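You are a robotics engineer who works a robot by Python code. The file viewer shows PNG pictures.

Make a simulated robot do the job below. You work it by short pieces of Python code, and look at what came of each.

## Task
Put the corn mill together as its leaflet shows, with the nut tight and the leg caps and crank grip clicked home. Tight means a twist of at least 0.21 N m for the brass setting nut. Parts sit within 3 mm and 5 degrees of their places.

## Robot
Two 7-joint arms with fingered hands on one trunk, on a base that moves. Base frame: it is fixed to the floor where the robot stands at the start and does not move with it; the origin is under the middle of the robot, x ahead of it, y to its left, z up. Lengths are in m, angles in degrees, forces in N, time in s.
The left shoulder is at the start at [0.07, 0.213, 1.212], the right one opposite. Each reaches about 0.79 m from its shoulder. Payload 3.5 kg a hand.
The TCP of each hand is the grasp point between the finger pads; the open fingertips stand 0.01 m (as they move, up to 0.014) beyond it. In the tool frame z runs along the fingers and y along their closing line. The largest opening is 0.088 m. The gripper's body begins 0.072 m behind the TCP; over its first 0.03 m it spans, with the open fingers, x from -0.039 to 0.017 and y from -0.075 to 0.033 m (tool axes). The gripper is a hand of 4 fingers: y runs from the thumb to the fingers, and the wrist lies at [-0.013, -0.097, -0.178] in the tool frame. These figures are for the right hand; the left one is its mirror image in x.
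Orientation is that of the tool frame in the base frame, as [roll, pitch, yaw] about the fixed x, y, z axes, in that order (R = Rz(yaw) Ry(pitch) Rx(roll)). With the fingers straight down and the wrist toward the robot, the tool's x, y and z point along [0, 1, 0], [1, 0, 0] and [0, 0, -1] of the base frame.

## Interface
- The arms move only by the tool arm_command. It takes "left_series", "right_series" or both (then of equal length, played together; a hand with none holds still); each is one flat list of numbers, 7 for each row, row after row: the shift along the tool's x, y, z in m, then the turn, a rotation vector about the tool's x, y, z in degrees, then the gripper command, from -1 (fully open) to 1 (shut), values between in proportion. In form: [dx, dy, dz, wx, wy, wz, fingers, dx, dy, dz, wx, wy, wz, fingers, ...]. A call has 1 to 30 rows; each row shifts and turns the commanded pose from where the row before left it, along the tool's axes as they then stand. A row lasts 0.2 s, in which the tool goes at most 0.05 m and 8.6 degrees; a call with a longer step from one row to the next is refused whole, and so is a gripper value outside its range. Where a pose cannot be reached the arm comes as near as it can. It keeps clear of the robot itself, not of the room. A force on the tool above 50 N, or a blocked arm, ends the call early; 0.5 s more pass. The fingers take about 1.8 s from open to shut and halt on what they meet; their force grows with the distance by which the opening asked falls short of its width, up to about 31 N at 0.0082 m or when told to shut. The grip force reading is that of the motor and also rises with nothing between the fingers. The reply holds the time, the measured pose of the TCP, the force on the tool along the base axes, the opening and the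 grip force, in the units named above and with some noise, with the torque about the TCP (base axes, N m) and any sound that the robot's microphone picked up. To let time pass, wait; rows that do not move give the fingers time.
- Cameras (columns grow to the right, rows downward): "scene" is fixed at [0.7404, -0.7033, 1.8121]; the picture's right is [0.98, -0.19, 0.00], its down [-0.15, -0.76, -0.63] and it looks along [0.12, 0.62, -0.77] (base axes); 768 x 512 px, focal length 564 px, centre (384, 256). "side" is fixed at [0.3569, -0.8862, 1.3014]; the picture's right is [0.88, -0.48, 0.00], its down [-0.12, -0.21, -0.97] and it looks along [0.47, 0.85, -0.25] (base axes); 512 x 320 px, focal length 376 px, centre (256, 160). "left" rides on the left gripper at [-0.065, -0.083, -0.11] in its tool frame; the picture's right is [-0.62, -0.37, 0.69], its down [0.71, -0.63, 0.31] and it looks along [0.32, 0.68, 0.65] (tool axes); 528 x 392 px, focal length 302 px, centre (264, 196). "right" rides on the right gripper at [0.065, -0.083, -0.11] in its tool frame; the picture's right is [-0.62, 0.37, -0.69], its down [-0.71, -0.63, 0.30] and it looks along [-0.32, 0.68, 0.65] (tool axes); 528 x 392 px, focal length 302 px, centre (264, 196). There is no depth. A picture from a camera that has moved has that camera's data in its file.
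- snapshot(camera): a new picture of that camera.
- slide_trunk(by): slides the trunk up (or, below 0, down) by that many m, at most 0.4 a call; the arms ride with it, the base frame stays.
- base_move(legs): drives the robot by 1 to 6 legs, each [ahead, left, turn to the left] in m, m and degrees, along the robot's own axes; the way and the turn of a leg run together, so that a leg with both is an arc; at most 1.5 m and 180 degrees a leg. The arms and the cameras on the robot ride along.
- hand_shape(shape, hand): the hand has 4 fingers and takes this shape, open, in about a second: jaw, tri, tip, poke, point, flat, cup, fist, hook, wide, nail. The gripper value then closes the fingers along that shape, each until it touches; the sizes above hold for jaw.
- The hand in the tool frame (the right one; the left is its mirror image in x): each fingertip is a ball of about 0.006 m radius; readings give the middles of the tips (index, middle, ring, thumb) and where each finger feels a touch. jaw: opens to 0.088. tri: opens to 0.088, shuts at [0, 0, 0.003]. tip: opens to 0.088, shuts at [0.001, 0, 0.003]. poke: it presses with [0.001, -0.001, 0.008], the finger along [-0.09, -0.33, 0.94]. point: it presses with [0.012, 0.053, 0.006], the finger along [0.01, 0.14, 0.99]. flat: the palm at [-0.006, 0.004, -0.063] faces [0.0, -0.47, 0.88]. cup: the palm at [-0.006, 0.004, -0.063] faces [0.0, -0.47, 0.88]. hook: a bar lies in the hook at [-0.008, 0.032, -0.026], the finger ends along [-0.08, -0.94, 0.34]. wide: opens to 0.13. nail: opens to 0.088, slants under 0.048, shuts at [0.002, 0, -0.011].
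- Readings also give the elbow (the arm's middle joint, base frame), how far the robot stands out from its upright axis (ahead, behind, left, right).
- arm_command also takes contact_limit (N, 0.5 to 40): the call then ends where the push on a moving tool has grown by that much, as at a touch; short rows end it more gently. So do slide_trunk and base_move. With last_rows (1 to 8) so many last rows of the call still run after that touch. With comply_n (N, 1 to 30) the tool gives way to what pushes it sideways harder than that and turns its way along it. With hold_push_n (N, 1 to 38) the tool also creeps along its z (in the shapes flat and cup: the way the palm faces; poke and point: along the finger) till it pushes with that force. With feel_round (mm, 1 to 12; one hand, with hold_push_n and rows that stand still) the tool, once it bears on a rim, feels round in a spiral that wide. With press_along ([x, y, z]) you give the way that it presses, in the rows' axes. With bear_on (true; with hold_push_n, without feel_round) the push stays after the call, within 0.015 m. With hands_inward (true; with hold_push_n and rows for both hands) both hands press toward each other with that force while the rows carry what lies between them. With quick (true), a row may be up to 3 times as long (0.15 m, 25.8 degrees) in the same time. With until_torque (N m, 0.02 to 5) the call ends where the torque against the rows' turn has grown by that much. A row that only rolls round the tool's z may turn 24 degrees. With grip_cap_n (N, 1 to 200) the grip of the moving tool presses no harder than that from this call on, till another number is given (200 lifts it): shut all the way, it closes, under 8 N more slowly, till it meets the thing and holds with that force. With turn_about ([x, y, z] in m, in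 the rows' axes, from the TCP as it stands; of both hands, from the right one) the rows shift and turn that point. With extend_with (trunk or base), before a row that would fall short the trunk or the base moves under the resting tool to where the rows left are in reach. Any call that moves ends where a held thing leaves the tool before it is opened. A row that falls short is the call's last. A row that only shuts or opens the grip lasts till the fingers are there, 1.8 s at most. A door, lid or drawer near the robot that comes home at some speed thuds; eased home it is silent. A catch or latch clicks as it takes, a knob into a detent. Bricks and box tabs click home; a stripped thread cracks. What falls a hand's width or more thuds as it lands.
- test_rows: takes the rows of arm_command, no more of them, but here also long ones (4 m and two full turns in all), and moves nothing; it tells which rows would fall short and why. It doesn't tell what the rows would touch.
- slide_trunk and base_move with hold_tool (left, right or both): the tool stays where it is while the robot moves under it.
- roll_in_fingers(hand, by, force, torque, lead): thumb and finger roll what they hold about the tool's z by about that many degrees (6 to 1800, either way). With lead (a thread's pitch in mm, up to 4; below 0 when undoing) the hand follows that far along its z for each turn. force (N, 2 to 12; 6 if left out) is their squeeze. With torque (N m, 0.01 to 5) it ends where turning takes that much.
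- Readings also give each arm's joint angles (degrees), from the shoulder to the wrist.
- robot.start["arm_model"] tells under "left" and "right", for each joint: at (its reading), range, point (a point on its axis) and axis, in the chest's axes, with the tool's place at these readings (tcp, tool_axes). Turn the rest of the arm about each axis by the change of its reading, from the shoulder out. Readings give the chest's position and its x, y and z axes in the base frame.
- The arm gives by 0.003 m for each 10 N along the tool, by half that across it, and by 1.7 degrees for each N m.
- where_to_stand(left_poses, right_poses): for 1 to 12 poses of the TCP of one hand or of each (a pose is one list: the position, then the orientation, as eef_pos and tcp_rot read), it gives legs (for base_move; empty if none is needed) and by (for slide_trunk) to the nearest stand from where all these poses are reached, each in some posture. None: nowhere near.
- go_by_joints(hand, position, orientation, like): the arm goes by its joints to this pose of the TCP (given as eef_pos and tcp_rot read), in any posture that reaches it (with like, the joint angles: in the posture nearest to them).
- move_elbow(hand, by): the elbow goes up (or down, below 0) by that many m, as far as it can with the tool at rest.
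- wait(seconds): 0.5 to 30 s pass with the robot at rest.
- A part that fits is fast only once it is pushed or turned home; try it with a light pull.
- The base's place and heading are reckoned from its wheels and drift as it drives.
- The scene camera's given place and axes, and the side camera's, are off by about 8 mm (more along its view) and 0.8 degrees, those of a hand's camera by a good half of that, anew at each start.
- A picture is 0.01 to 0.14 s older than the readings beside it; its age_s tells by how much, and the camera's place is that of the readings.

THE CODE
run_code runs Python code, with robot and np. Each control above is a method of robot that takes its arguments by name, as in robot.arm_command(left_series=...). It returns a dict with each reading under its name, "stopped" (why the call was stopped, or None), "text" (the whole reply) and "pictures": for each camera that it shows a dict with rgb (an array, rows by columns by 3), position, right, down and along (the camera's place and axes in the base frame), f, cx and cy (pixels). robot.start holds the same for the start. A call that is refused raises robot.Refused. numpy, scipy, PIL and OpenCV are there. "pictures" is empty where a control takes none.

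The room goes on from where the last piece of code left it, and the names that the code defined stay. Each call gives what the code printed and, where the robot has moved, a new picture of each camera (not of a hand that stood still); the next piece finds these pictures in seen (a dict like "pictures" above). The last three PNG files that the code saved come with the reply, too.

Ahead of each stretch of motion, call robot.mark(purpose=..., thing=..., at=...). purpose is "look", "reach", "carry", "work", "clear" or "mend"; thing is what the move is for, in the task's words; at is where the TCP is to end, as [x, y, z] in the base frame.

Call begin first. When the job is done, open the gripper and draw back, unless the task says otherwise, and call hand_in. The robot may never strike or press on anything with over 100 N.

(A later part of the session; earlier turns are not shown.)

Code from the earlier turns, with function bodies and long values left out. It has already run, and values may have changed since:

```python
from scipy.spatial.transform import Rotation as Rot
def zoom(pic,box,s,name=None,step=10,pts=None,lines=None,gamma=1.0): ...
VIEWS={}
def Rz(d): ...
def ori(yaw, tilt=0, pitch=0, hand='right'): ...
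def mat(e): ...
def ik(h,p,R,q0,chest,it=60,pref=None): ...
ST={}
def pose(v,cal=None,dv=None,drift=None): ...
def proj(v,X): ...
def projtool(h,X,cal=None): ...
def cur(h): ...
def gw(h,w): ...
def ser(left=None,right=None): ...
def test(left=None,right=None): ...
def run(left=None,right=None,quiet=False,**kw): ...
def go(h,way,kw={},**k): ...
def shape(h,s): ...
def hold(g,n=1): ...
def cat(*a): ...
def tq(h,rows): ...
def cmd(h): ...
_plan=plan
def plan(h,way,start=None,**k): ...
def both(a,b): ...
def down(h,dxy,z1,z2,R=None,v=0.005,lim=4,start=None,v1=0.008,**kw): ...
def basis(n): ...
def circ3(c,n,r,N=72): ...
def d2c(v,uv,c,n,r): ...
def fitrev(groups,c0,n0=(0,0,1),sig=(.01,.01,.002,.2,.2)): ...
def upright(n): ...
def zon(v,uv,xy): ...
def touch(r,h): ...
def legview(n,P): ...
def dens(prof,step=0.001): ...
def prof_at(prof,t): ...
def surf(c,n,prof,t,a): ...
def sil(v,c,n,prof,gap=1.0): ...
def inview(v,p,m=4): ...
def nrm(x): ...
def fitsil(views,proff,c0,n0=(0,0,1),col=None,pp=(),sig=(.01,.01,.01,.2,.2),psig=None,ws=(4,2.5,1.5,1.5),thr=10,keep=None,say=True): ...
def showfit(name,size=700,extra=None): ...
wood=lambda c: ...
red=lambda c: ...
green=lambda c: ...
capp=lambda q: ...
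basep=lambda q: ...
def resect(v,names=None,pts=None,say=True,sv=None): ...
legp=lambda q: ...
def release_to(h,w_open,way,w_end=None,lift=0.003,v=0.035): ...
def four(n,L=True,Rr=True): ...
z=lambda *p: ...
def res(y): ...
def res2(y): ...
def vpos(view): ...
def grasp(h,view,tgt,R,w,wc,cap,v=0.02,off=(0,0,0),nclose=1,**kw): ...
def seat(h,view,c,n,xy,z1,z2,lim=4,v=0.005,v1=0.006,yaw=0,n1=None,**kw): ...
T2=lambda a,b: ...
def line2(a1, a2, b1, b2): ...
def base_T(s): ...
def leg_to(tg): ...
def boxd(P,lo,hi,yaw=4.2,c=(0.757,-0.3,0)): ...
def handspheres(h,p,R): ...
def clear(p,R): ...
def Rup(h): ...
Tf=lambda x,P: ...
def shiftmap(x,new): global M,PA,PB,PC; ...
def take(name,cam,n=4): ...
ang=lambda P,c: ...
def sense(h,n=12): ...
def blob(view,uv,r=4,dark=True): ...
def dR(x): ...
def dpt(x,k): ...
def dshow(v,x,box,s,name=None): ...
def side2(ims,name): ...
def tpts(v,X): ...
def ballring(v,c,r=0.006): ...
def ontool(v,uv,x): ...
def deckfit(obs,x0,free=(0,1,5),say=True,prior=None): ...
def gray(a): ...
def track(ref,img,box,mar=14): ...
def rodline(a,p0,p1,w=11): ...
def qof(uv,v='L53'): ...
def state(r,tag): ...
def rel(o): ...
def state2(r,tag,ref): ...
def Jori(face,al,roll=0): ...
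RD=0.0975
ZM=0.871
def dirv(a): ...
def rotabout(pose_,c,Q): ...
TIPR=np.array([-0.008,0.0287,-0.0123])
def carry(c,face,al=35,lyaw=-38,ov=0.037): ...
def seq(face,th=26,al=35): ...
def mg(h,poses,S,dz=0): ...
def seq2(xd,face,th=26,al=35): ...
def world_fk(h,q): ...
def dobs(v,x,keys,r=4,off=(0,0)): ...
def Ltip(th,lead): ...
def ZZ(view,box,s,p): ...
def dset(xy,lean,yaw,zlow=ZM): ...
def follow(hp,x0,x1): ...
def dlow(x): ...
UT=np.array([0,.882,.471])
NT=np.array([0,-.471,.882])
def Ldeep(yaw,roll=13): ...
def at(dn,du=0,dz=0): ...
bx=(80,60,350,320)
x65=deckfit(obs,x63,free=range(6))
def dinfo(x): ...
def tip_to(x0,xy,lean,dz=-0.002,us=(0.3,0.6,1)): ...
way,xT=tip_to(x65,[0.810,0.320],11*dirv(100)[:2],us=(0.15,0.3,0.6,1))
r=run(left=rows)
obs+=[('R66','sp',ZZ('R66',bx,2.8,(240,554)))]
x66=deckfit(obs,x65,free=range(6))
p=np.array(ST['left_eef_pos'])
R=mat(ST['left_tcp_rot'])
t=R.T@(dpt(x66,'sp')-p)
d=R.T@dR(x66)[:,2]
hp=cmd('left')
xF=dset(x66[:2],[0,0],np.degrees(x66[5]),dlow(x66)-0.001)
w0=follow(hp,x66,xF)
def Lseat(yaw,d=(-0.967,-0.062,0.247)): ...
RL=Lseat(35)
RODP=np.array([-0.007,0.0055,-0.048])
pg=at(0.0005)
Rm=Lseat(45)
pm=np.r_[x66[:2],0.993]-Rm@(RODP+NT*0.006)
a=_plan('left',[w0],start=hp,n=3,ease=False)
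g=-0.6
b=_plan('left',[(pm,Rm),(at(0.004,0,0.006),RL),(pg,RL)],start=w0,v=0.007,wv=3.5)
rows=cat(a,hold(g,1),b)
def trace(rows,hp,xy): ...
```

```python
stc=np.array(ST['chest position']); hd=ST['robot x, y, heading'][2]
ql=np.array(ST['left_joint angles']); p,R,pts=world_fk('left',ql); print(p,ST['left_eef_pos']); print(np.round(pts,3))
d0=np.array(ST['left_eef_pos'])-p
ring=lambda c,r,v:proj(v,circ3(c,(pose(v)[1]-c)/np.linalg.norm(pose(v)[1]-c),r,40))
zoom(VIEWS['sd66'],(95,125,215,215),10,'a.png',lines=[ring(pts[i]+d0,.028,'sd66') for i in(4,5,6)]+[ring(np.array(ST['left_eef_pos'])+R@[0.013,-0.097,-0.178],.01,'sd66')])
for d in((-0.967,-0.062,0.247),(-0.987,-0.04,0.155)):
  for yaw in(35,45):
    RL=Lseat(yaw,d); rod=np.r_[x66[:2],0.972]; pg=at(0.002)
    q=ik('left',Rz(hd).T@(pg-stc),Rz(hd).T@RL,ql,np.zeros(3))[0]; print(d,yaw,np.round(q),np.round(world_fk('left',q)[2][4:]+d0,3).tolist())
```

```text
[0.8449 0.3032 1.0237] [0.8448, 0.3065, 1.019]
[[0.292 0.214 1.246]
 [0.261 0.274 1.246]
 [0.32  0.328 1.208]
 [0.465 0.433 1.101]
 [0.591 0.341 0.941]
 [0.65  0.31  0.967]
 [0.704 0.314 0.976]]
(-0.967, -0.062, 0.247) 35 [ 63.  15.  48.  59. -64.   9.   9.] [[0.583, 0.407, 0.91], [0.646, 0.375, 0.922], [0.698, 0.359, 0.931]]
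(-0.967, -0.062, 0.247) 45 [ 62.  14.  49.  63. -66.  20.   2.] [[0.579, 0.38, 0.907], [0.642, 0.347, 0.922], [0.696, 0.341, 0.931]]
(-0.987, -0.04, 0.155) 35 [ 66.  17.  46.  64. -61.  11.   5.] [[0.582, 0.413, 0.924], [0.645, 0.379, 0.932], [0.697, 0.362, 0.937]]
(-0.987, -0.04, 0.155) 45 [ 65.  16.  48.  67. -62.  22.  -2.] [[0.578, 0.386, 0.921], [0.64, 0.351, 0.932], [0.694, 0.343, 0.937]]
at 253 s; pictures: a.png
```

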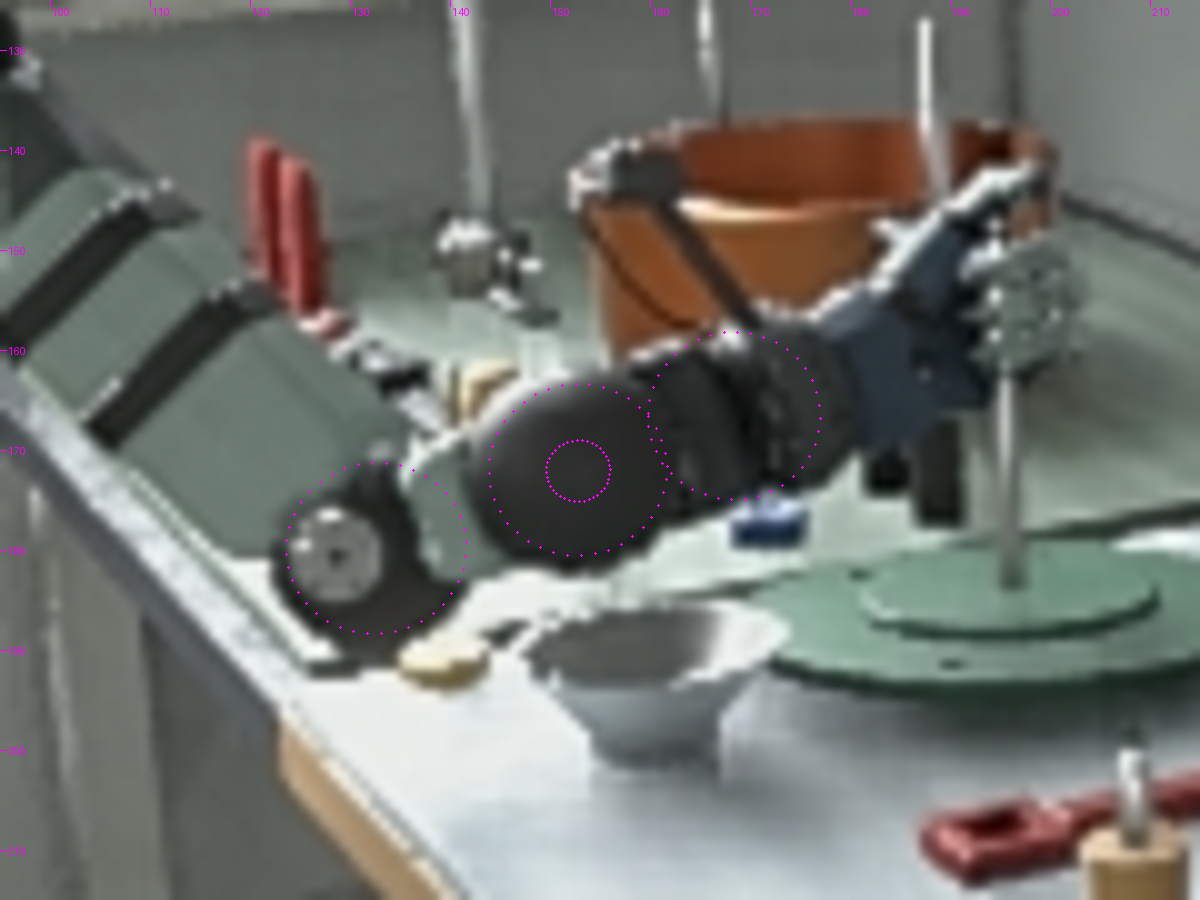

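```python
hp=cmd('left'); d9=(-0.987,-0.04,0.155)
R1=Lseat(52,(-0.967,-0.062,0.247)); p1=np.r_[x66[:2]+[0.002,0.002],1.003]-R1@RODP
RL=Lseat(35,d9); rod=np.r_[x66[:2],0.972]; pg=at(0.0025)
Rm=Lseat(42,(-0.975,-0.05,0.21)); pm=np.r_[x66[:2],0.994]-Rm@(RODP+NT*0.006)
a=_plan('left',[(p1,R1)],start=hp,n=5); g=-0.6
b=_plan('left',[(pm,Rm),(at(0.008,0,0.007),RL),(pg,RL)],start=(p1,R1),v=0.007,wv=3.5); b[:,6]=g
rows=cat(a,hold(g,1),b); trace(rows,hp,x66[:2])
robot.mark(purpose='mend',thing='deck plate',at=pg.tolist())
r=run(left=rows[:6],quiet=True); print(r['stopped'],r['left_wrist_force'])
if not r['stopped']: r=run(left=rows[6:],contact_limit=4); touch(r,'left')
if not r['stopped']:
    r=run(left=hold(1.0,12),grip_cap_n=200); touch(r,'left'); print(r.get('left_mean force'))
four('67')
side2([dshow('R67',dset(x66[:2],[0,0],-5.5),(80,60,350,320),2.8),zoom(VIEWS['sd67'],(110,125,230,215),6.5)],'a.png')
```

```text
-14 [None, (0, 16), (0, 2)] [0.649 0.313 0.962]
-16 [None, (1, 15), (0, 3)] [0.648 0.316 0.96 ]
-18 [None, (3, 14), (2, 4)] [0.646 0.32  0.959]
-19 [None, (5, 13), (3, 5)] [0.644 0.323 0.958]
-19 [None, (5, 13), (3, 5)] [0.644 0.324 0.958]
-19 [None, (5, 13), (3, 5)] [0.644 0.324 0.958]
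-20 [None, (6, 14), (4, 6)] [0.643 0.328 0.957]
-22 [None, (7, 15), (5, 8)] [0.642 0.336 0.956]
-25 [None, (8, 17), (6, 10)] [0.641 0.347 0.954]
-28 [(9, 22), (8, 18), (6, 11)] [0.641 0.357 0.951]
-33 [(9, 22), (8, 19), (7, 13)] [0.641 0.366 0.948]
-39 [(9, 23), (9, 20), (7, 14)] [0.642 0.374 0.944]
-44 [(9, 23), (8, 20), (7, 15)] [0.644 0.381 0.941]
-49 [(9, 19), (8, 17), (7, 12)] [0.645 0.378 0.937]
-50 [(9, 17), (8, 15), (7, 10)] [0.645 0.376 0.936]
None [0.2, 1.0, -0.5]
t 257.8 stopped None
  > left joints allow a turn about the tool's z of: [20.0, -130.0]
  left [0.8256, 0.2898, 0.9706] [-14.5, 80.9, -69.2] F [-0.4, 1.4, 0.2] T [0.03, -0.01, -0.01] w 0.0316 g 0.1 q [66.8, 16.4, 44.9, 64.1, -61.4, 11.6, 4.6] el [0.4544, 0.448, 1.1135]
   cam-tcp [0.8259 0.2902 0.972 ] [-14.74  80.77 -69.58]
[[-0.007, 0.0191, -0.0184], [0.0084, 0.021, -0.0139], [0.0236, 0.0173, -0.0173], [-0.0411, 0.0401, -0.0344]] ['left_touch: [-, -, -, [-0.027, 0.0058, -0.0482]]']
t 261.7 stopped None
  > left joints allow a turn about the tool's z of: [20.0, -130.0]
  left [0.8242, 0.2892, 0.9714] [-14.6, 80.8, -69.4] F [-0.7, -0.6, 0.2] T [-0.07, -0.15, 0.08] w 0.0 g 31.2 q [66.6, 16.2, 45.0, 63.9, -61.5, 11.6, 4.7] el [0.4564, 0.4459, 1.114]
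   cam-tcp [0.8262 0.289  0.9705] [-14.47  80.76 -69.3 ]
[[-0.006, -0.0009, -0.0547], [0.0088, -0.0013, -0.0568], [0.0228, -0.0027, -0.0594], [-0.0413, 0.0404, -0.0352]] ['left_touch: [[-0.0057, 0.0007, -0.0503], [0.0087, 0.002, -0.0525], [0.0236, 0.0121, -0.0512], [-0.0282, 0.0066, -0.0496]]']
[0.64, -1.47, 0.91]
at 262 s; pictures: scene, left, side, a.png
```

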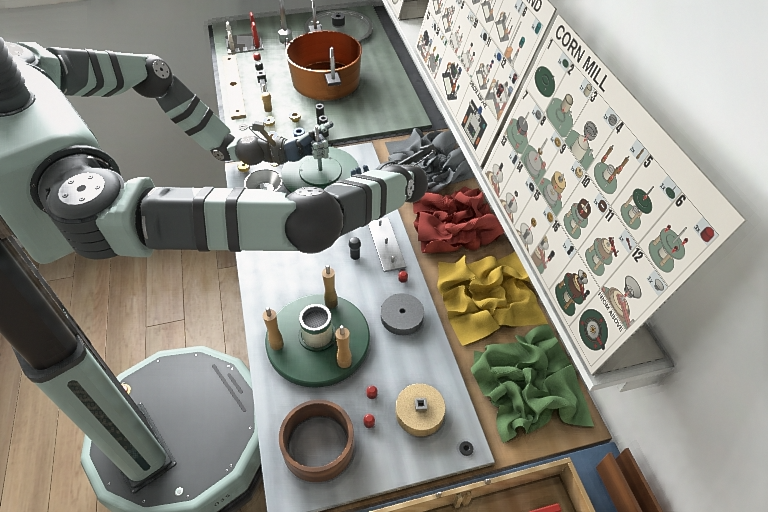

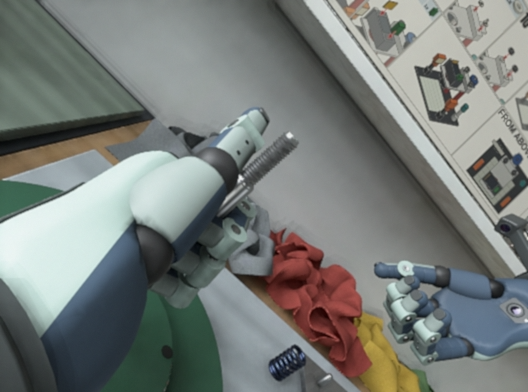

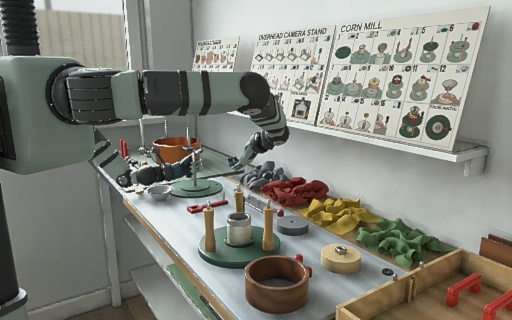

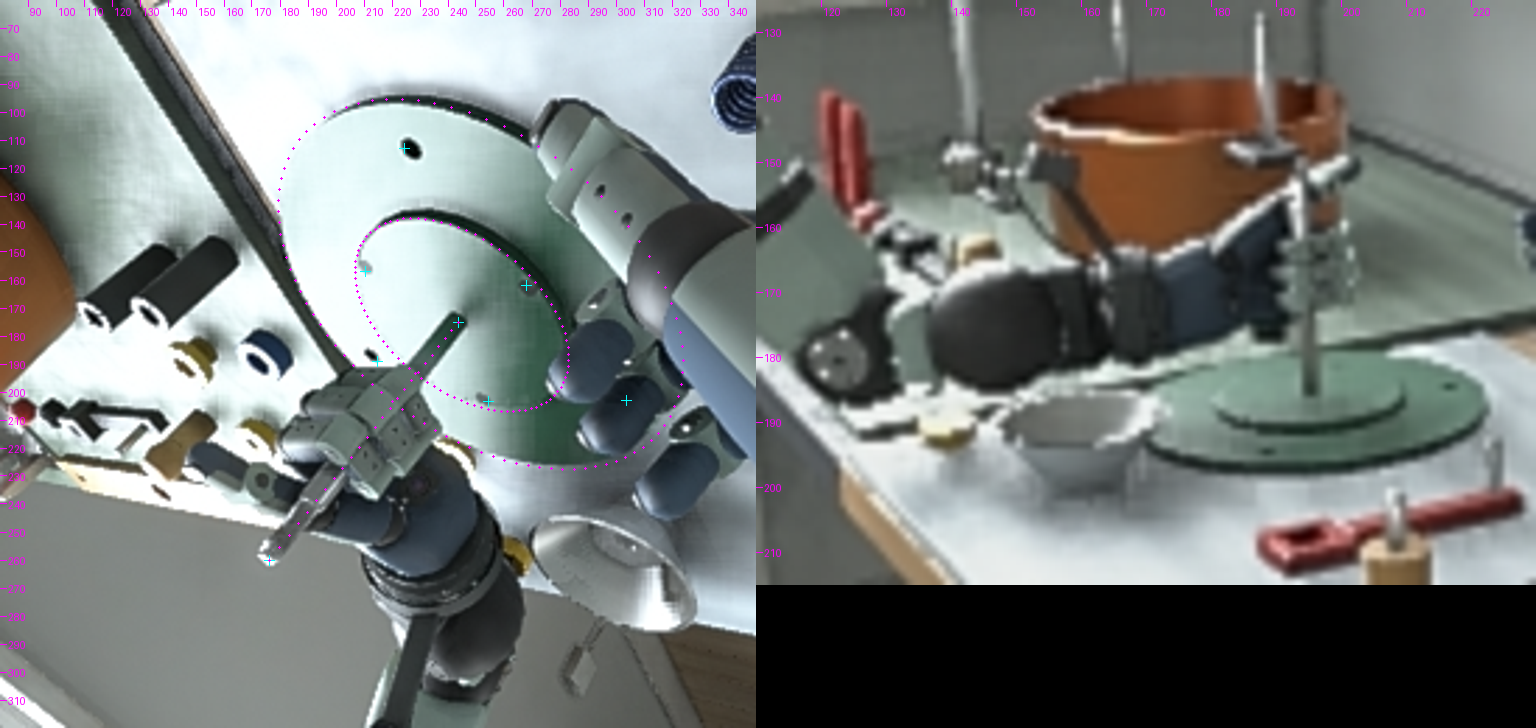

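```python
pc,Rc=cmd('left'); cp=pc+Rc@RODP; R2=Lseat(35,(-0.977,-0.055,0.205))
way=[(cp+[0.002,-0.002,0.005]-R2@RODP,R2),(cp+[0.006,-0.004,0.018]-R2@RODP,R2)]
robot.mark(purpose='carry',thing='deck plate',at=way[-1][0].tolist())
r=run(left=cat(plan('left',way,v=0.004,wv=1.5),hold(1.0,3))); touch(r,'left'); print(r.get('left_mean force'))
four('68'); BT=(270,126,302,158)
print('rod top in hand',track(VIEWS['L67']['rgb'],VIEWS['L68']['rgb'],BT,mar=40))
side2([zoom(VIEWS['R68'],(80,60,350,320),2.8),zoom(VIEWS['sd68'],(120,125,240,215),6.5)],'a.png')
side2([zoom(VIEWS[v],(180,110,310,260),5) for v in('L67','L68')],'b.png')
```

```text
t 264.0 stopped None
  > left joints allow a turn about the tool's z of: [20.0, -130.0]
  left [0.8301, 0.2859, 0.9925] [-14.2, 77.3, -69.0] F [-2.4, -0.5, -4.3] T [-0.2, -0.21, 0.09] w 0.0 g 31.2 q [67.9, 16.4, 46.2, 65.9, -62.1, 12.2, 5.9] el [0.4594, 0.4507, 1.115]
   cam-tcp [0.8303 0.2869 0.9916] [-14.89  77.44 -69.78]
[[-0.007, -0.0006, -0.0562], [0.0088, -0.0013, -0.0568], [0.0227, -0.004, -0.0617], [-0.0335, 0.0446, -0.0356]] ['left_touch: [[-0.0068, 0.0013, -0.0529], [0.0085, 0.0021, -0.0546], [0.0248, 0.0105, -0.0549], -]']
[-1.51, -0.29, -5.82]
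rod top in hand (array([-29.9652,  26.5064]), np.float32(0.84289056))
at 264 s; pictures: scene, left, side, a.png, b.png
```

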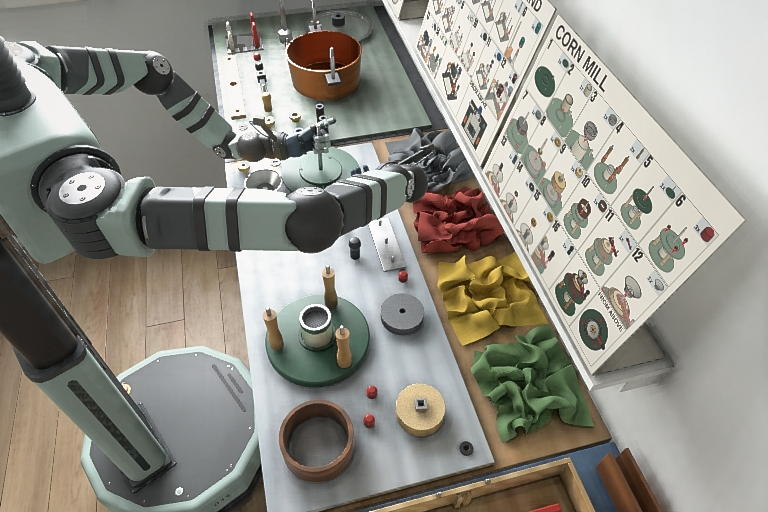

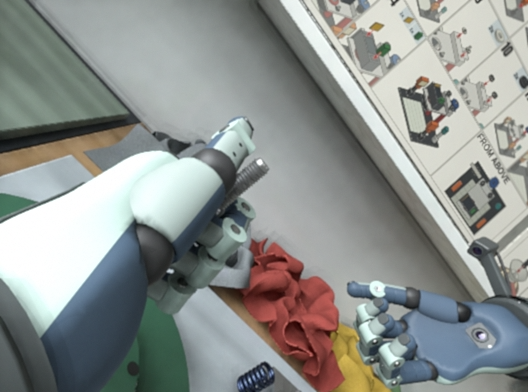

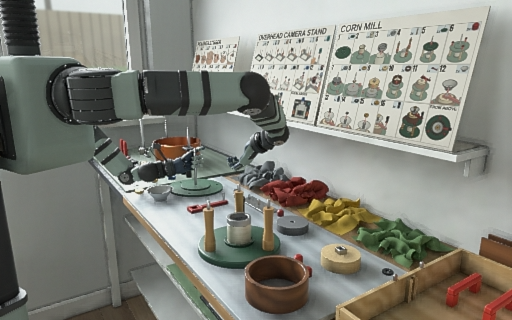

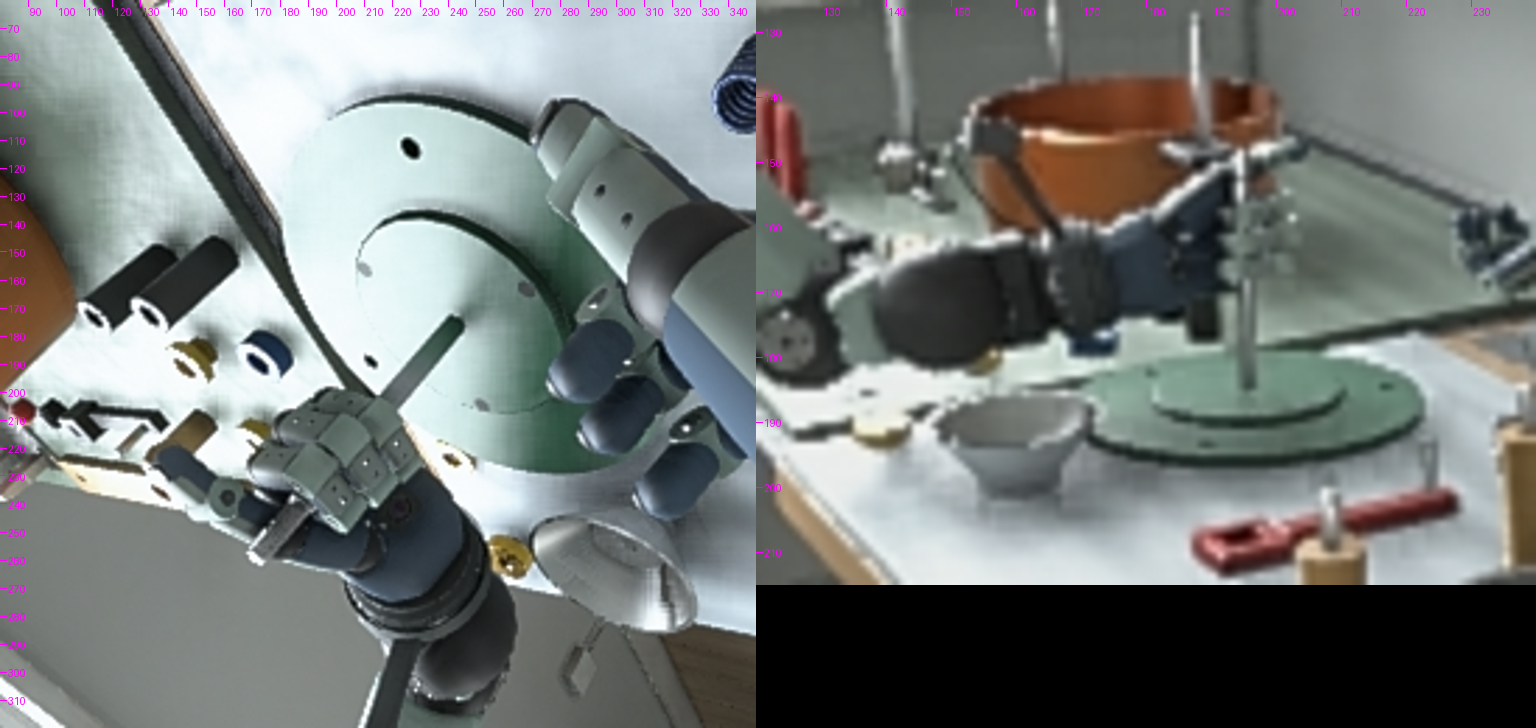

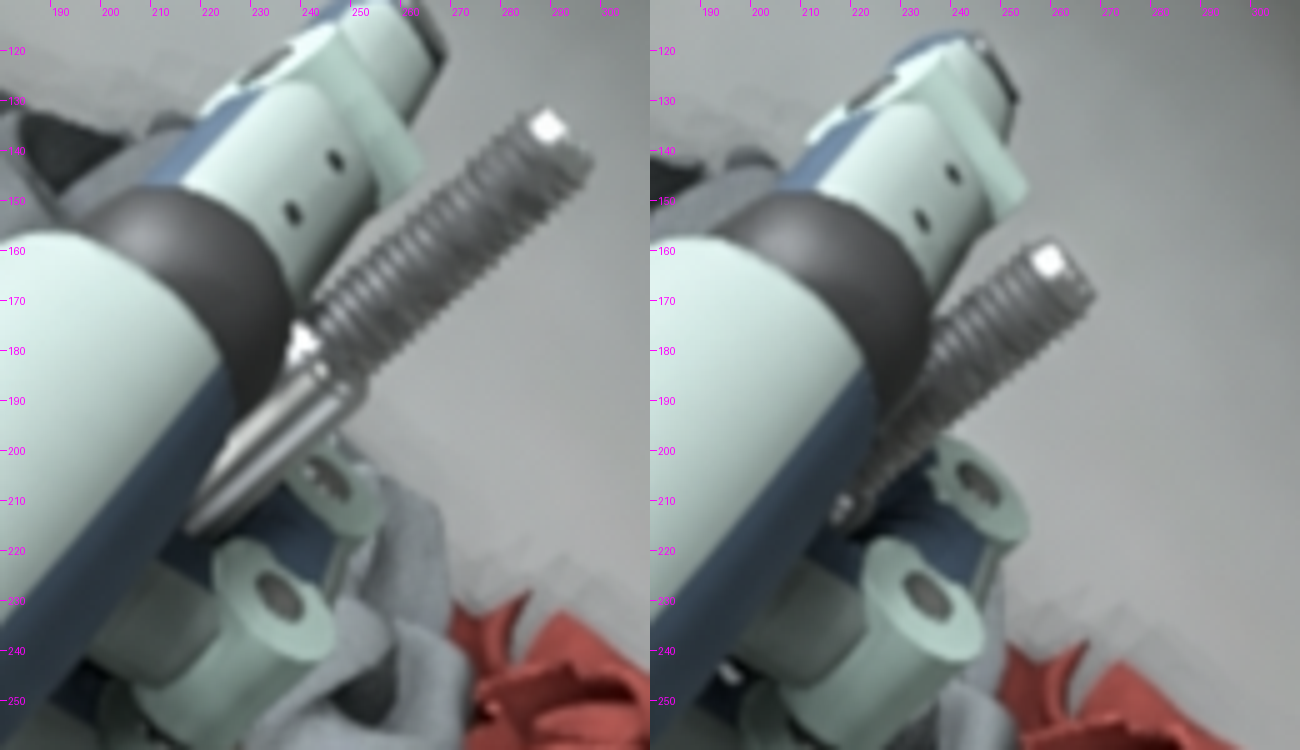

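```python
obs=[('R68',k,blob('R68',ZZ('R68',bx,2.8,p),4)) for k,p in(('h2',(409,148)),('h1',(371,360)),('s2',(364,269)),('s1',(526,288)),('s3',(482,405)))]
obs+=[('R68','sp',ZZ('R68',bx,2.8,(256,555)))]
x68=deckfit(obs,x66,free=range(6)); dinfo(x68)
p=np.array(ST['left_eef_pos']); R=mat(ST['left_tcp_rot']); s0=(p+R@RODP-x68[:3])@dR(x68)[:,2]; print('s',s0)
D0=(-0.972,-0.06,0.225)
def Lfor(xy,th,psi,lead,yaw,s):
    x=dset(xy,th*dirv(psi)[:2],0,ZM-0.001); Q=Rot.from_rotvec(np.cross([0,0,1.],dirv(psi))*np.radians(th+lead)).as_matrix(); Rh=Q@Lseat(yaw,D0)
    return (x[:3]+dR(x)[:,2]*s-Rh@RODP,Rh)
way=[Lfor(x68[:2]+[.001,-.002],3,42,4,42,s0-.001),Lfor([0.807,0.321],7,52,6,52,s0-.002),Lfor([0.809,0.318],11,60,7,60,s0-.002)]
rows=cat(plan('left',way,v=0.006,wv=3.0),hold(1.0,2)); test(left=rows)
stc=np.array(ST['chest position']); ql=np.array(ST['left_joint angles'])
for w in way:
    q=ik('left',Rz(hd).T@(w[0]-stc),Rz(hd).T@w[1],ql,np.zeros(3))[0]; print(np.round(q),np.round(world_fk('left',q)[2][4:]+d0,3).tolist())
```

```text
deck [0.8021 0.3311 0.8805] lean [1.88 0.63] yaw -7.1 [('R68', 'h2', [-0.3, -0.0]), ('R68', 'h1', [0.1, -0.2]), ('R68', 's2', [-0.1, 0.2]), ('R68', 's1', [0.5, 0.1]), ('R68', 's3', [-0.2, 0.0]), ('R68', 'sp', [-0.0, -0.1])]
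tilt 2.0 toward 19 lowest z 0.8691 top in tool [-0.0344  0.0061 -0.0455] dir [-0.9746 -0.0207  0.2229]
s 0.10839126970936112
TEST every row is in reach
left fingertips at the last pose, as now bent (base frame): [[0.81, 0.334, 1.002], [0.809, 0.327, 0.987], [0.803, 0.321, 0.974], [0.849, 0.373, 1.013]]
[ 69.  18.  49.  73. -58.  22.   7.] [[0.583, 0.392, 0.948], [0.644, 0.355, 0.956], [0.698, 0.345, 0.96]]
[ 69.  17.  54.  78. -54.  35.   6.] [[0.59, 0.362, 0.962], [0.65, 0.323, 0.973], [0.705, 0.323, 0.973]]
[ 68.  17.  59.  80. -51.  45.   7.] [[0.598, 0.343, 0.976], [0.657, 0.303, 0.988], [0.711, 0.311, 0.986]]
at 264 s; pictures: scene, side
```

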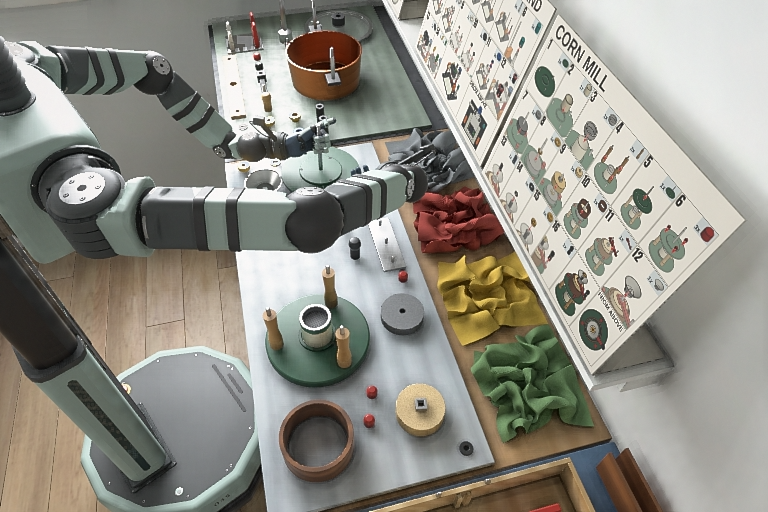

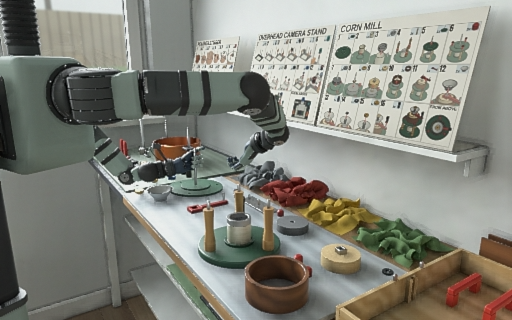

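```python
way=[Lfor(x68[:2]+[.001,-.002],3,42,3,42,s0-.001),Lfor([0.807,0.321],7,52,4.5,52,s0-.002),Lfor([0.809,0.318],11,60,5,60,s0-.002)]
rows=cat(plan('left',way,v=0.006,wv=3.0),hold(1.0,2))
robot.mark(purpose='work',thing='deck plate',at=way[-1][0].tolist())
r=run(left=rows); touch(r,'left'); print(r.get('left_mean force'))
four('69'); xT=dset([0.809,0.318],11*dirv(60)[:2],-7)
side2([dshow('R69',xT,bx,2.8),dshow('sd69',xT,(130,120,250,215),6.5)],'a.png')
```

```text
t 267.1 stopped None
  > left joints allow a turn about the tool's z of: [50.0, -160.0]
  left [0.8589, 0.3093, 1.0059] [-55.9, 67.3, -84.3] F [1.2, 0.9, -6.0] T [0.2, -0.64, -0.09] w 0.0 g 30.8 q [67.9, 16.0, 58.2, 79.5, -53.7, 43.8, 3.2] el [0.4647, 0.4471, 1.123]
   cam-tcp [0.8602 0.3092 1.0064] [-55.76  67.46 -84.14]
[[-0.0062, -0.0021, -0.0569], [0.0088, -0.0013, -0.0568], [0.0226, -0.0042, -0.0612], [-0.0332, 0.0437, -0.0368]] ['left_touch: [[-0.0063, -0.0018, -0.0509], [0.0083, 0.0021, -0.0548], [0.0254, 0.0125, -0.0564], -]']
[1.26, 0.92, -5.03]
at 267 s; pictures: scene, left, side, a.png
```

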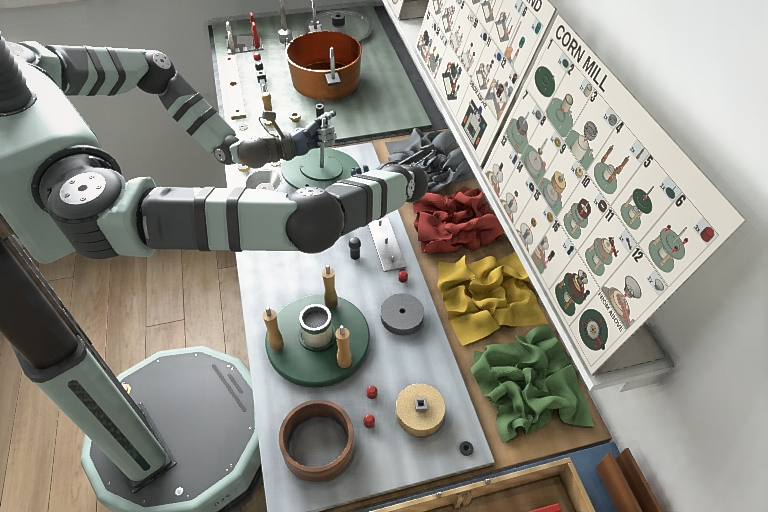

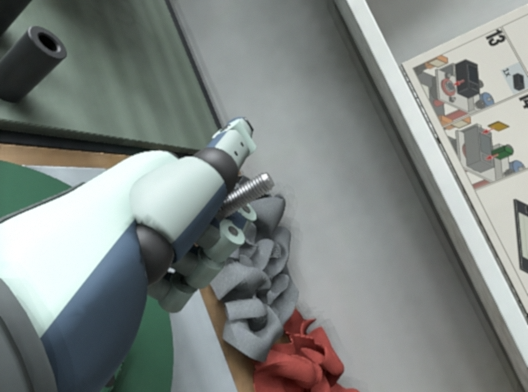

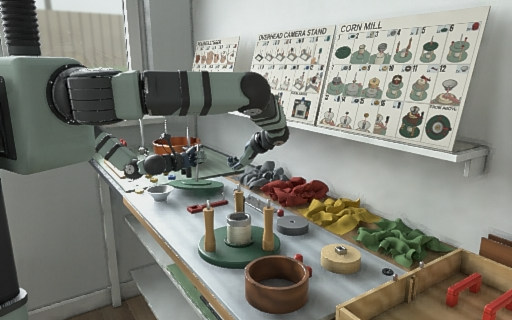

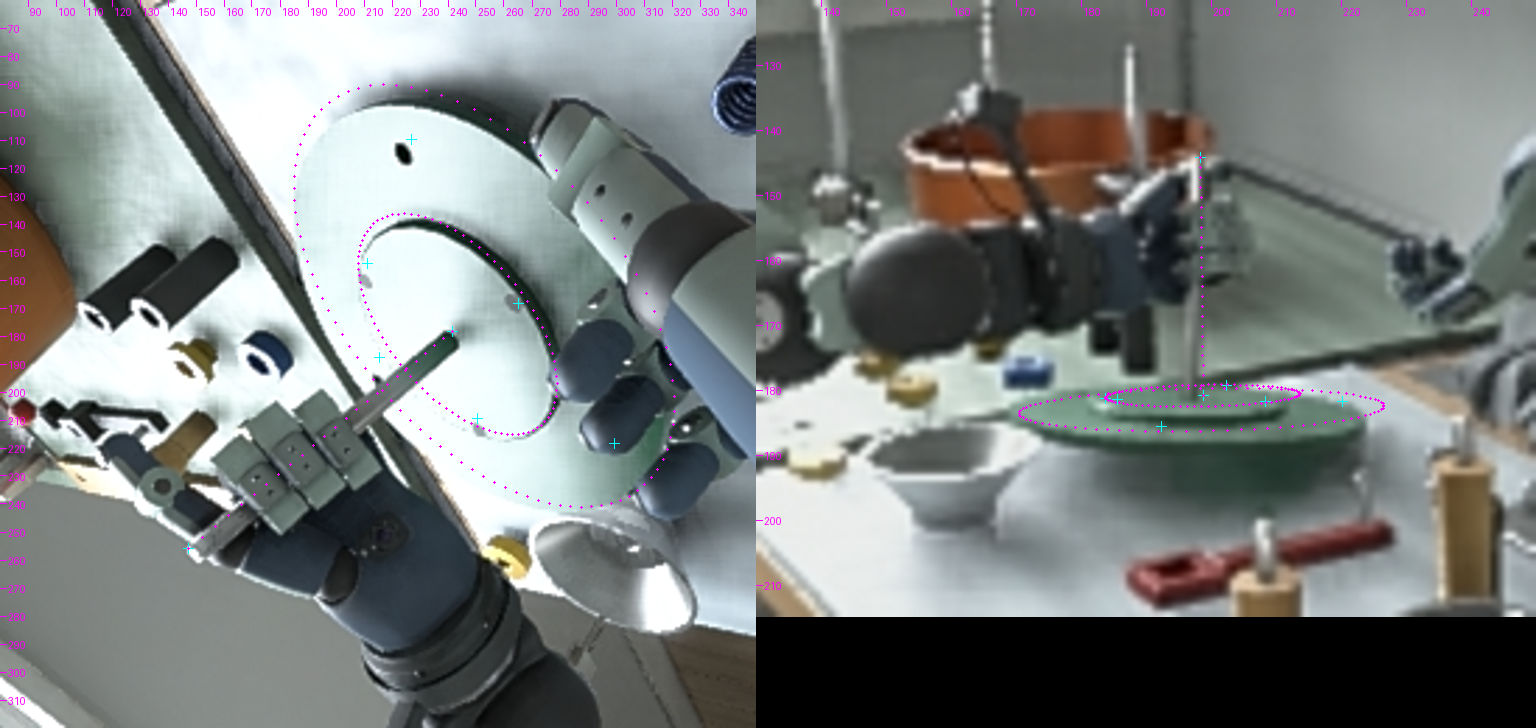

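```python
obs=[('R69',k,blob('R69',ZZ('R69',bx,2.8,p),r_)) for k,p,r_ in(('h2',(403,153),4),('s2',(365,281),3),('s1',(512,302),4),('s3',(478,428),3))]
obs+=[('R69','sp',ZZ('R69',bx,2.8,(197,550))),('R69','foot',ZZ('R69',bx,2.8,(449,340)))]
x69=deckfit(obs,xT,free=range(6)); dinfo(x69)
p=np.array(ST['left_eef_pos']); R=mat(ST['left_tcp_rot']); s1_=(p+R@RODP-x69[:3])@dR(x69)[:,2]; print('s',s1_)
way=[Lfor([0.809,0.316],16,66,6,66,s1_),Lfor([0.811,0.315],22,72,6.5,72,s1_)]
rows=cat(plan('left',way,v=0.006,wv=2.5),hold(1.0,2)); t=test(left=rows)
if 'every row' in t['text'] and s1_<0.114:
    robot.mark(purpose='work',thing='deck plate',at=way[-1][0].tolist())
    r=run(left=rows); touch(r,'left'); print(r.get('left_mean force'))
    four('70'); xT=dset([0.811,0.315],22*dirv(72)[:2],np.degrees(x69[5]))
    side2([dshow('R70',xT,(60,60,350,340),2.6),dshow('sd70',xT,(130,115,250,215),6.5)],'a.png')
```

```text
deck [0.8012 0.3252 0.8948] lean [7.11 7.23] yaw -2.87 [('R69', 'h2', [-0.2, -0.2]), ('R69', 's2', [0.2, 0.1]), ('R69', 's1', [0.2, 0.1]), ('R69', 's3', [-0.2, -0.2]), ('R69', 'sp', [0.0, -0.1]), ('R69', 'foot', [0.0, 0.4])]
tilt 10.1 toward 45 lowest z 0.8697 top in tool [-0.0348  0.     -0.0453] dir [-0.9516 -0.1527  0.2668]
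s 0.10754988271414424
TEST every row is in reach
left fingertips at the last pose, as now bent (base frame): [[0.813, 0.348, 1.015], [0.813, 0.34, 1.003], [0.81, 0.331, 0.992], [0.843, 0.397, 1.017]]
t 270.3 stopped None
  > left joints allow a turn about the tool's z of: [190.0, -200.0]
  left [0.8677, 0.3356, 1.0201] [-69.8, 56.1, -84.6] F [0.0, 0.2, -4.3] T [0.43, -0.53, 0.0] w 0.0 g 30.9 q [67.2, 17.5, 70.1, 84.4, -42.3, 57.3, 11.3] el [0.4598, 0.4513, 1.1242]
   cam-tcp [0.8691 0.3381 1.0202] [-69.73  56.19 -84.61]
[[-0.0062, -0.0021, -0.0569], [0.0088, -0.0013, -0.0568], [0.0226, -0.0042, -0.0612], [-0.0332, 0.0437, -0.0368]] ['left_touch: [[-0.0055, -0.001, -0.0506], [0.0092, 0.0027, -0.0561], [0.0238, 0.0136, -0.0555], -]']
[0.54, 0.44, -5.33]
at 270 s; pictures: scene, left, side, a.png
```

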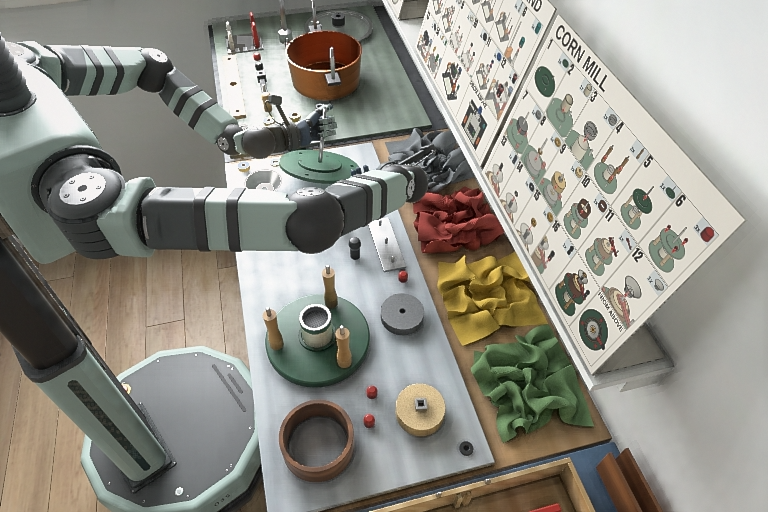

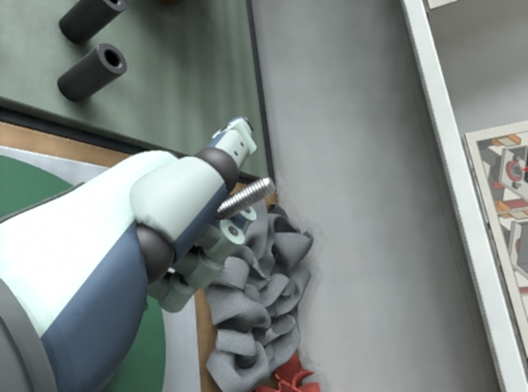

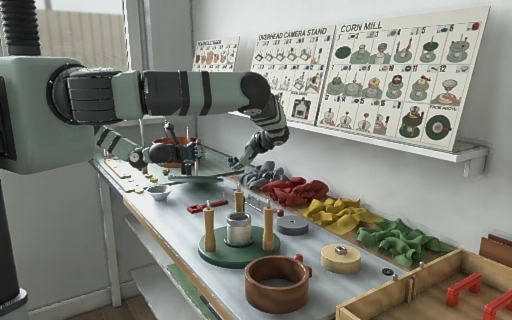

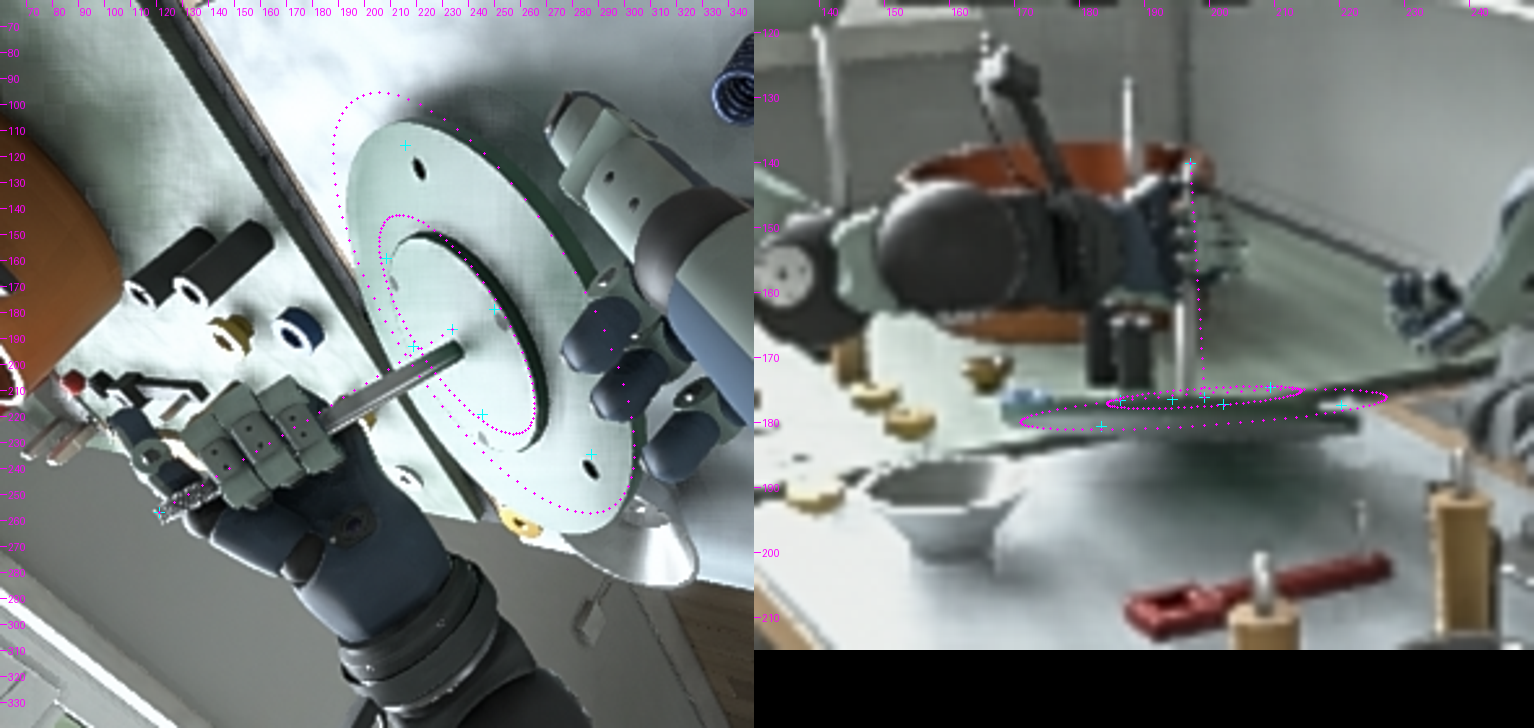

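```python
bx2=(60,60,350,340)
obs=[('R70',k,blob('R70',ZZ('R70',bx2,2.6,p),r_)) for k,p,r_ in(('h2',(419,168),4),('h3',(590,468),4),('s2',(393,282),3),('s1',(502,321),4),('s3',(482,439),3))]
obs+=[('R70','sp',ZZ('R70',bx2,2.6,(160,516))),('R70','foot',ZZ('R70',bx2,2.6,(456,350)))]
x70=deckfit(obs,xT,free=range(6)); dinfo(x70)
def dlocal(x,P): return (np.array(P)-x[:3])@dR(x)
HK={'it':([.007,.029,-.013],.006),'mt':([-.009,.034,-.0065],.006),'rt':([-.024,.028,-.012],.006),'th':([.041,.042,-.036],.007),'thip':([.034,.028,-.044],.008),'thk':([.0225,.0045,-.059],.009),
    'ipip':([.007,.054,-.040],.008),'mpip':([-.009,.057,-.037],.008),'rpip':([-.024,.054,-.040],.008),'imcp':([.007,.025,-.062],.008),'rmcp':([-.024,.025,-.062],.008),'palm':([-.006,.004,-.063],0),'palmr':([-.026,.004,-.063],0)}
def clear(x,hp):
    o={}
    for k,(c,rr) in HK.items():
        q=dlocal(x,hp[0]+hp[1]@c); rad=np.hypot(q[0],q[1]); dr=rad-RD; dz=max(q[2],-0.008-q[2],0)
        o[k]=round((np.hypot(max(dr,0),dz)-rr)*1e3)
    return o
yaw70=np.degrees(x70[5]); print('holes at',yaw70+np.array([0,120,240]))
for Rang in(280,290):
    FACE=Rang-180; f=dirv(FACE); RR=Jori(FACE,35)
    a=np.radians(Rang-yaw70); sup=dpt(x70,np.array([0.064*np.cos(a),0.064*np.sin(a),-0.008])); 
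    pR=sup-[0,0,0.012]-RR@TIPR; print(Rang,'support',sup,'tcp',pR,'low z',min((pR+RR@c)[2]-rr for c,rr in HK.values()))
    for k in(0,.015,.03,.045,.06): print('   ',k,clear(x70,(pR-f*k+[0,0,max(0,k-.045)*.5],RR)))
side2([dshow('R70',x70,bx2,2.6),dshow('sc70',x70,(240,95,380,215),5.6)],'a.png')
```

```text
deck [0.799  0.3187 0.9156] lean [12.12 18.17] yaw -0.25 [('R70', 'h2', [0.0, -1.0]), ('R70', 'h3', [1.1, 0.4]), ('R70', 's2', [-0.6, 0.1]), ('R70', 's1', [-1.1, 0.7]), ('R70', 's3', [-0.3, 0.3]), ('R70', 'sp', [0.7, -0.6]), ('R70', 'foot', [0.0, 0.1])]
tilt 21.8 toward 56 lowest z 0.8719 top in tool [-0.0338 -0.0019 -0.0399] dir [-0.9314 -0.18    0.3163]
holes at [ -0.2549 119.7451 239.7451]
280 support [0.8103 0.256  0.9254] tcp [0.8167 0.266  0.9434] low z 0.8743267844085251
    0 {'it': 2, 'mt': 8, 'rt': 9, 'th': 12, 'thip': 5, 'thk': 12, 'ipip': 32, 'mpip': 38, 'rpip': 40, 'imcp': 18, 'rmcp': 24, 'palm': 21, 'palmr': 24}
    0.015 {'it': 6, 'mt': 12, 'rt': 13, 'th': 19, 'thip': 16, 'thk': 26, 'ipip': 36, 'mpip': 42, 'rpip': 44, 'imcp': 30, 'rmcp': 35, 'palm': 36, 'palmr': 38}
    0.03 {'it': 10, 'mt': 16, 'rt': 17, 'th': 30, 'thip': 30, 'thk': 40, 'ipip': 42, 'mpip': 46, 'rpip': 49, 'imcp': 44, 'rmcp': 47, 'palm': 51, 'palmr': 53}
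    0.045 {'it': 16, 'mt': 20, 'rt': 21, 'th': 42, 'thip': 43, 'thk': 55, 'ipip': 51, 'mpip': 53, 'rpip': 56, 'imcp': 58, 'rmcp': 61, 'palm': 66, 'palmr': 68}
    0.06 {'it': 25, 'mt': 22, 'rt': 27, 'th': 53, 'thip': 56, 'thk': 71, 'ipip': 57, 'mpip': 57, 'rpip': 61, 'imcp': 71, 'rmcp': 73, 'palm': 81, 'palmr': 82}
290 support [0.8208 0.2584 0.9223] tcp [0.8253 0.2693 0.9402] low z 0.8712082119809123
    0 {'it': 1, 'mt': 8, 'rt': 9, 'th': 9, 'thip': 2, 'thk': 12, 'ipip': 30, 'mpip': 37, 'rpip': 40, 'imcp': 16, 'rmcp': 23, 'palm': 21, 'palmr': 23}
    0.015 {'it': 4, 'mt': 12, 'rt': 13, 'th': 17, 'thip': 15, 'thk': 26, 'ipip': 34, 'mpip': 40, 'rpip': 43, 'imcp': 29, 'rmcp': 34, 'palm': 36, 'palmr': 38}
    0.03 {'it': 8, 'mt': 15, 'rt': 16, 'th': 28, 'thip': 28, 'thk': 40, 'ipip': 39, 'mpip': 44, 'rpip': 47, 'imcp': 43, 'rmcp': 46, 'palm': 51, 'palmr': 53}
    0.045 {'it': 14, 'mt': 18, 'rt': 20, 'th': 41, 'thip': 43, 'thk': 55, 'ipip': 48, 'mpip': 51, 'rpip': 55, 'imcp': 57, 'rmcp': 60, 'palm': 66, 'palmr': 67}
    0.06 {'it': 24, 'mt': 21, 'rt': 26, 'th': 52, 'thip': 56, 'thk': 70, 'ipip': 55, 'mpip': 56, 'rpip': 60, 'imcp': 70, 'rmcp': 72, 'palm': 81, 'palmr': 82}
at 270 s; pictures: a.png
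```

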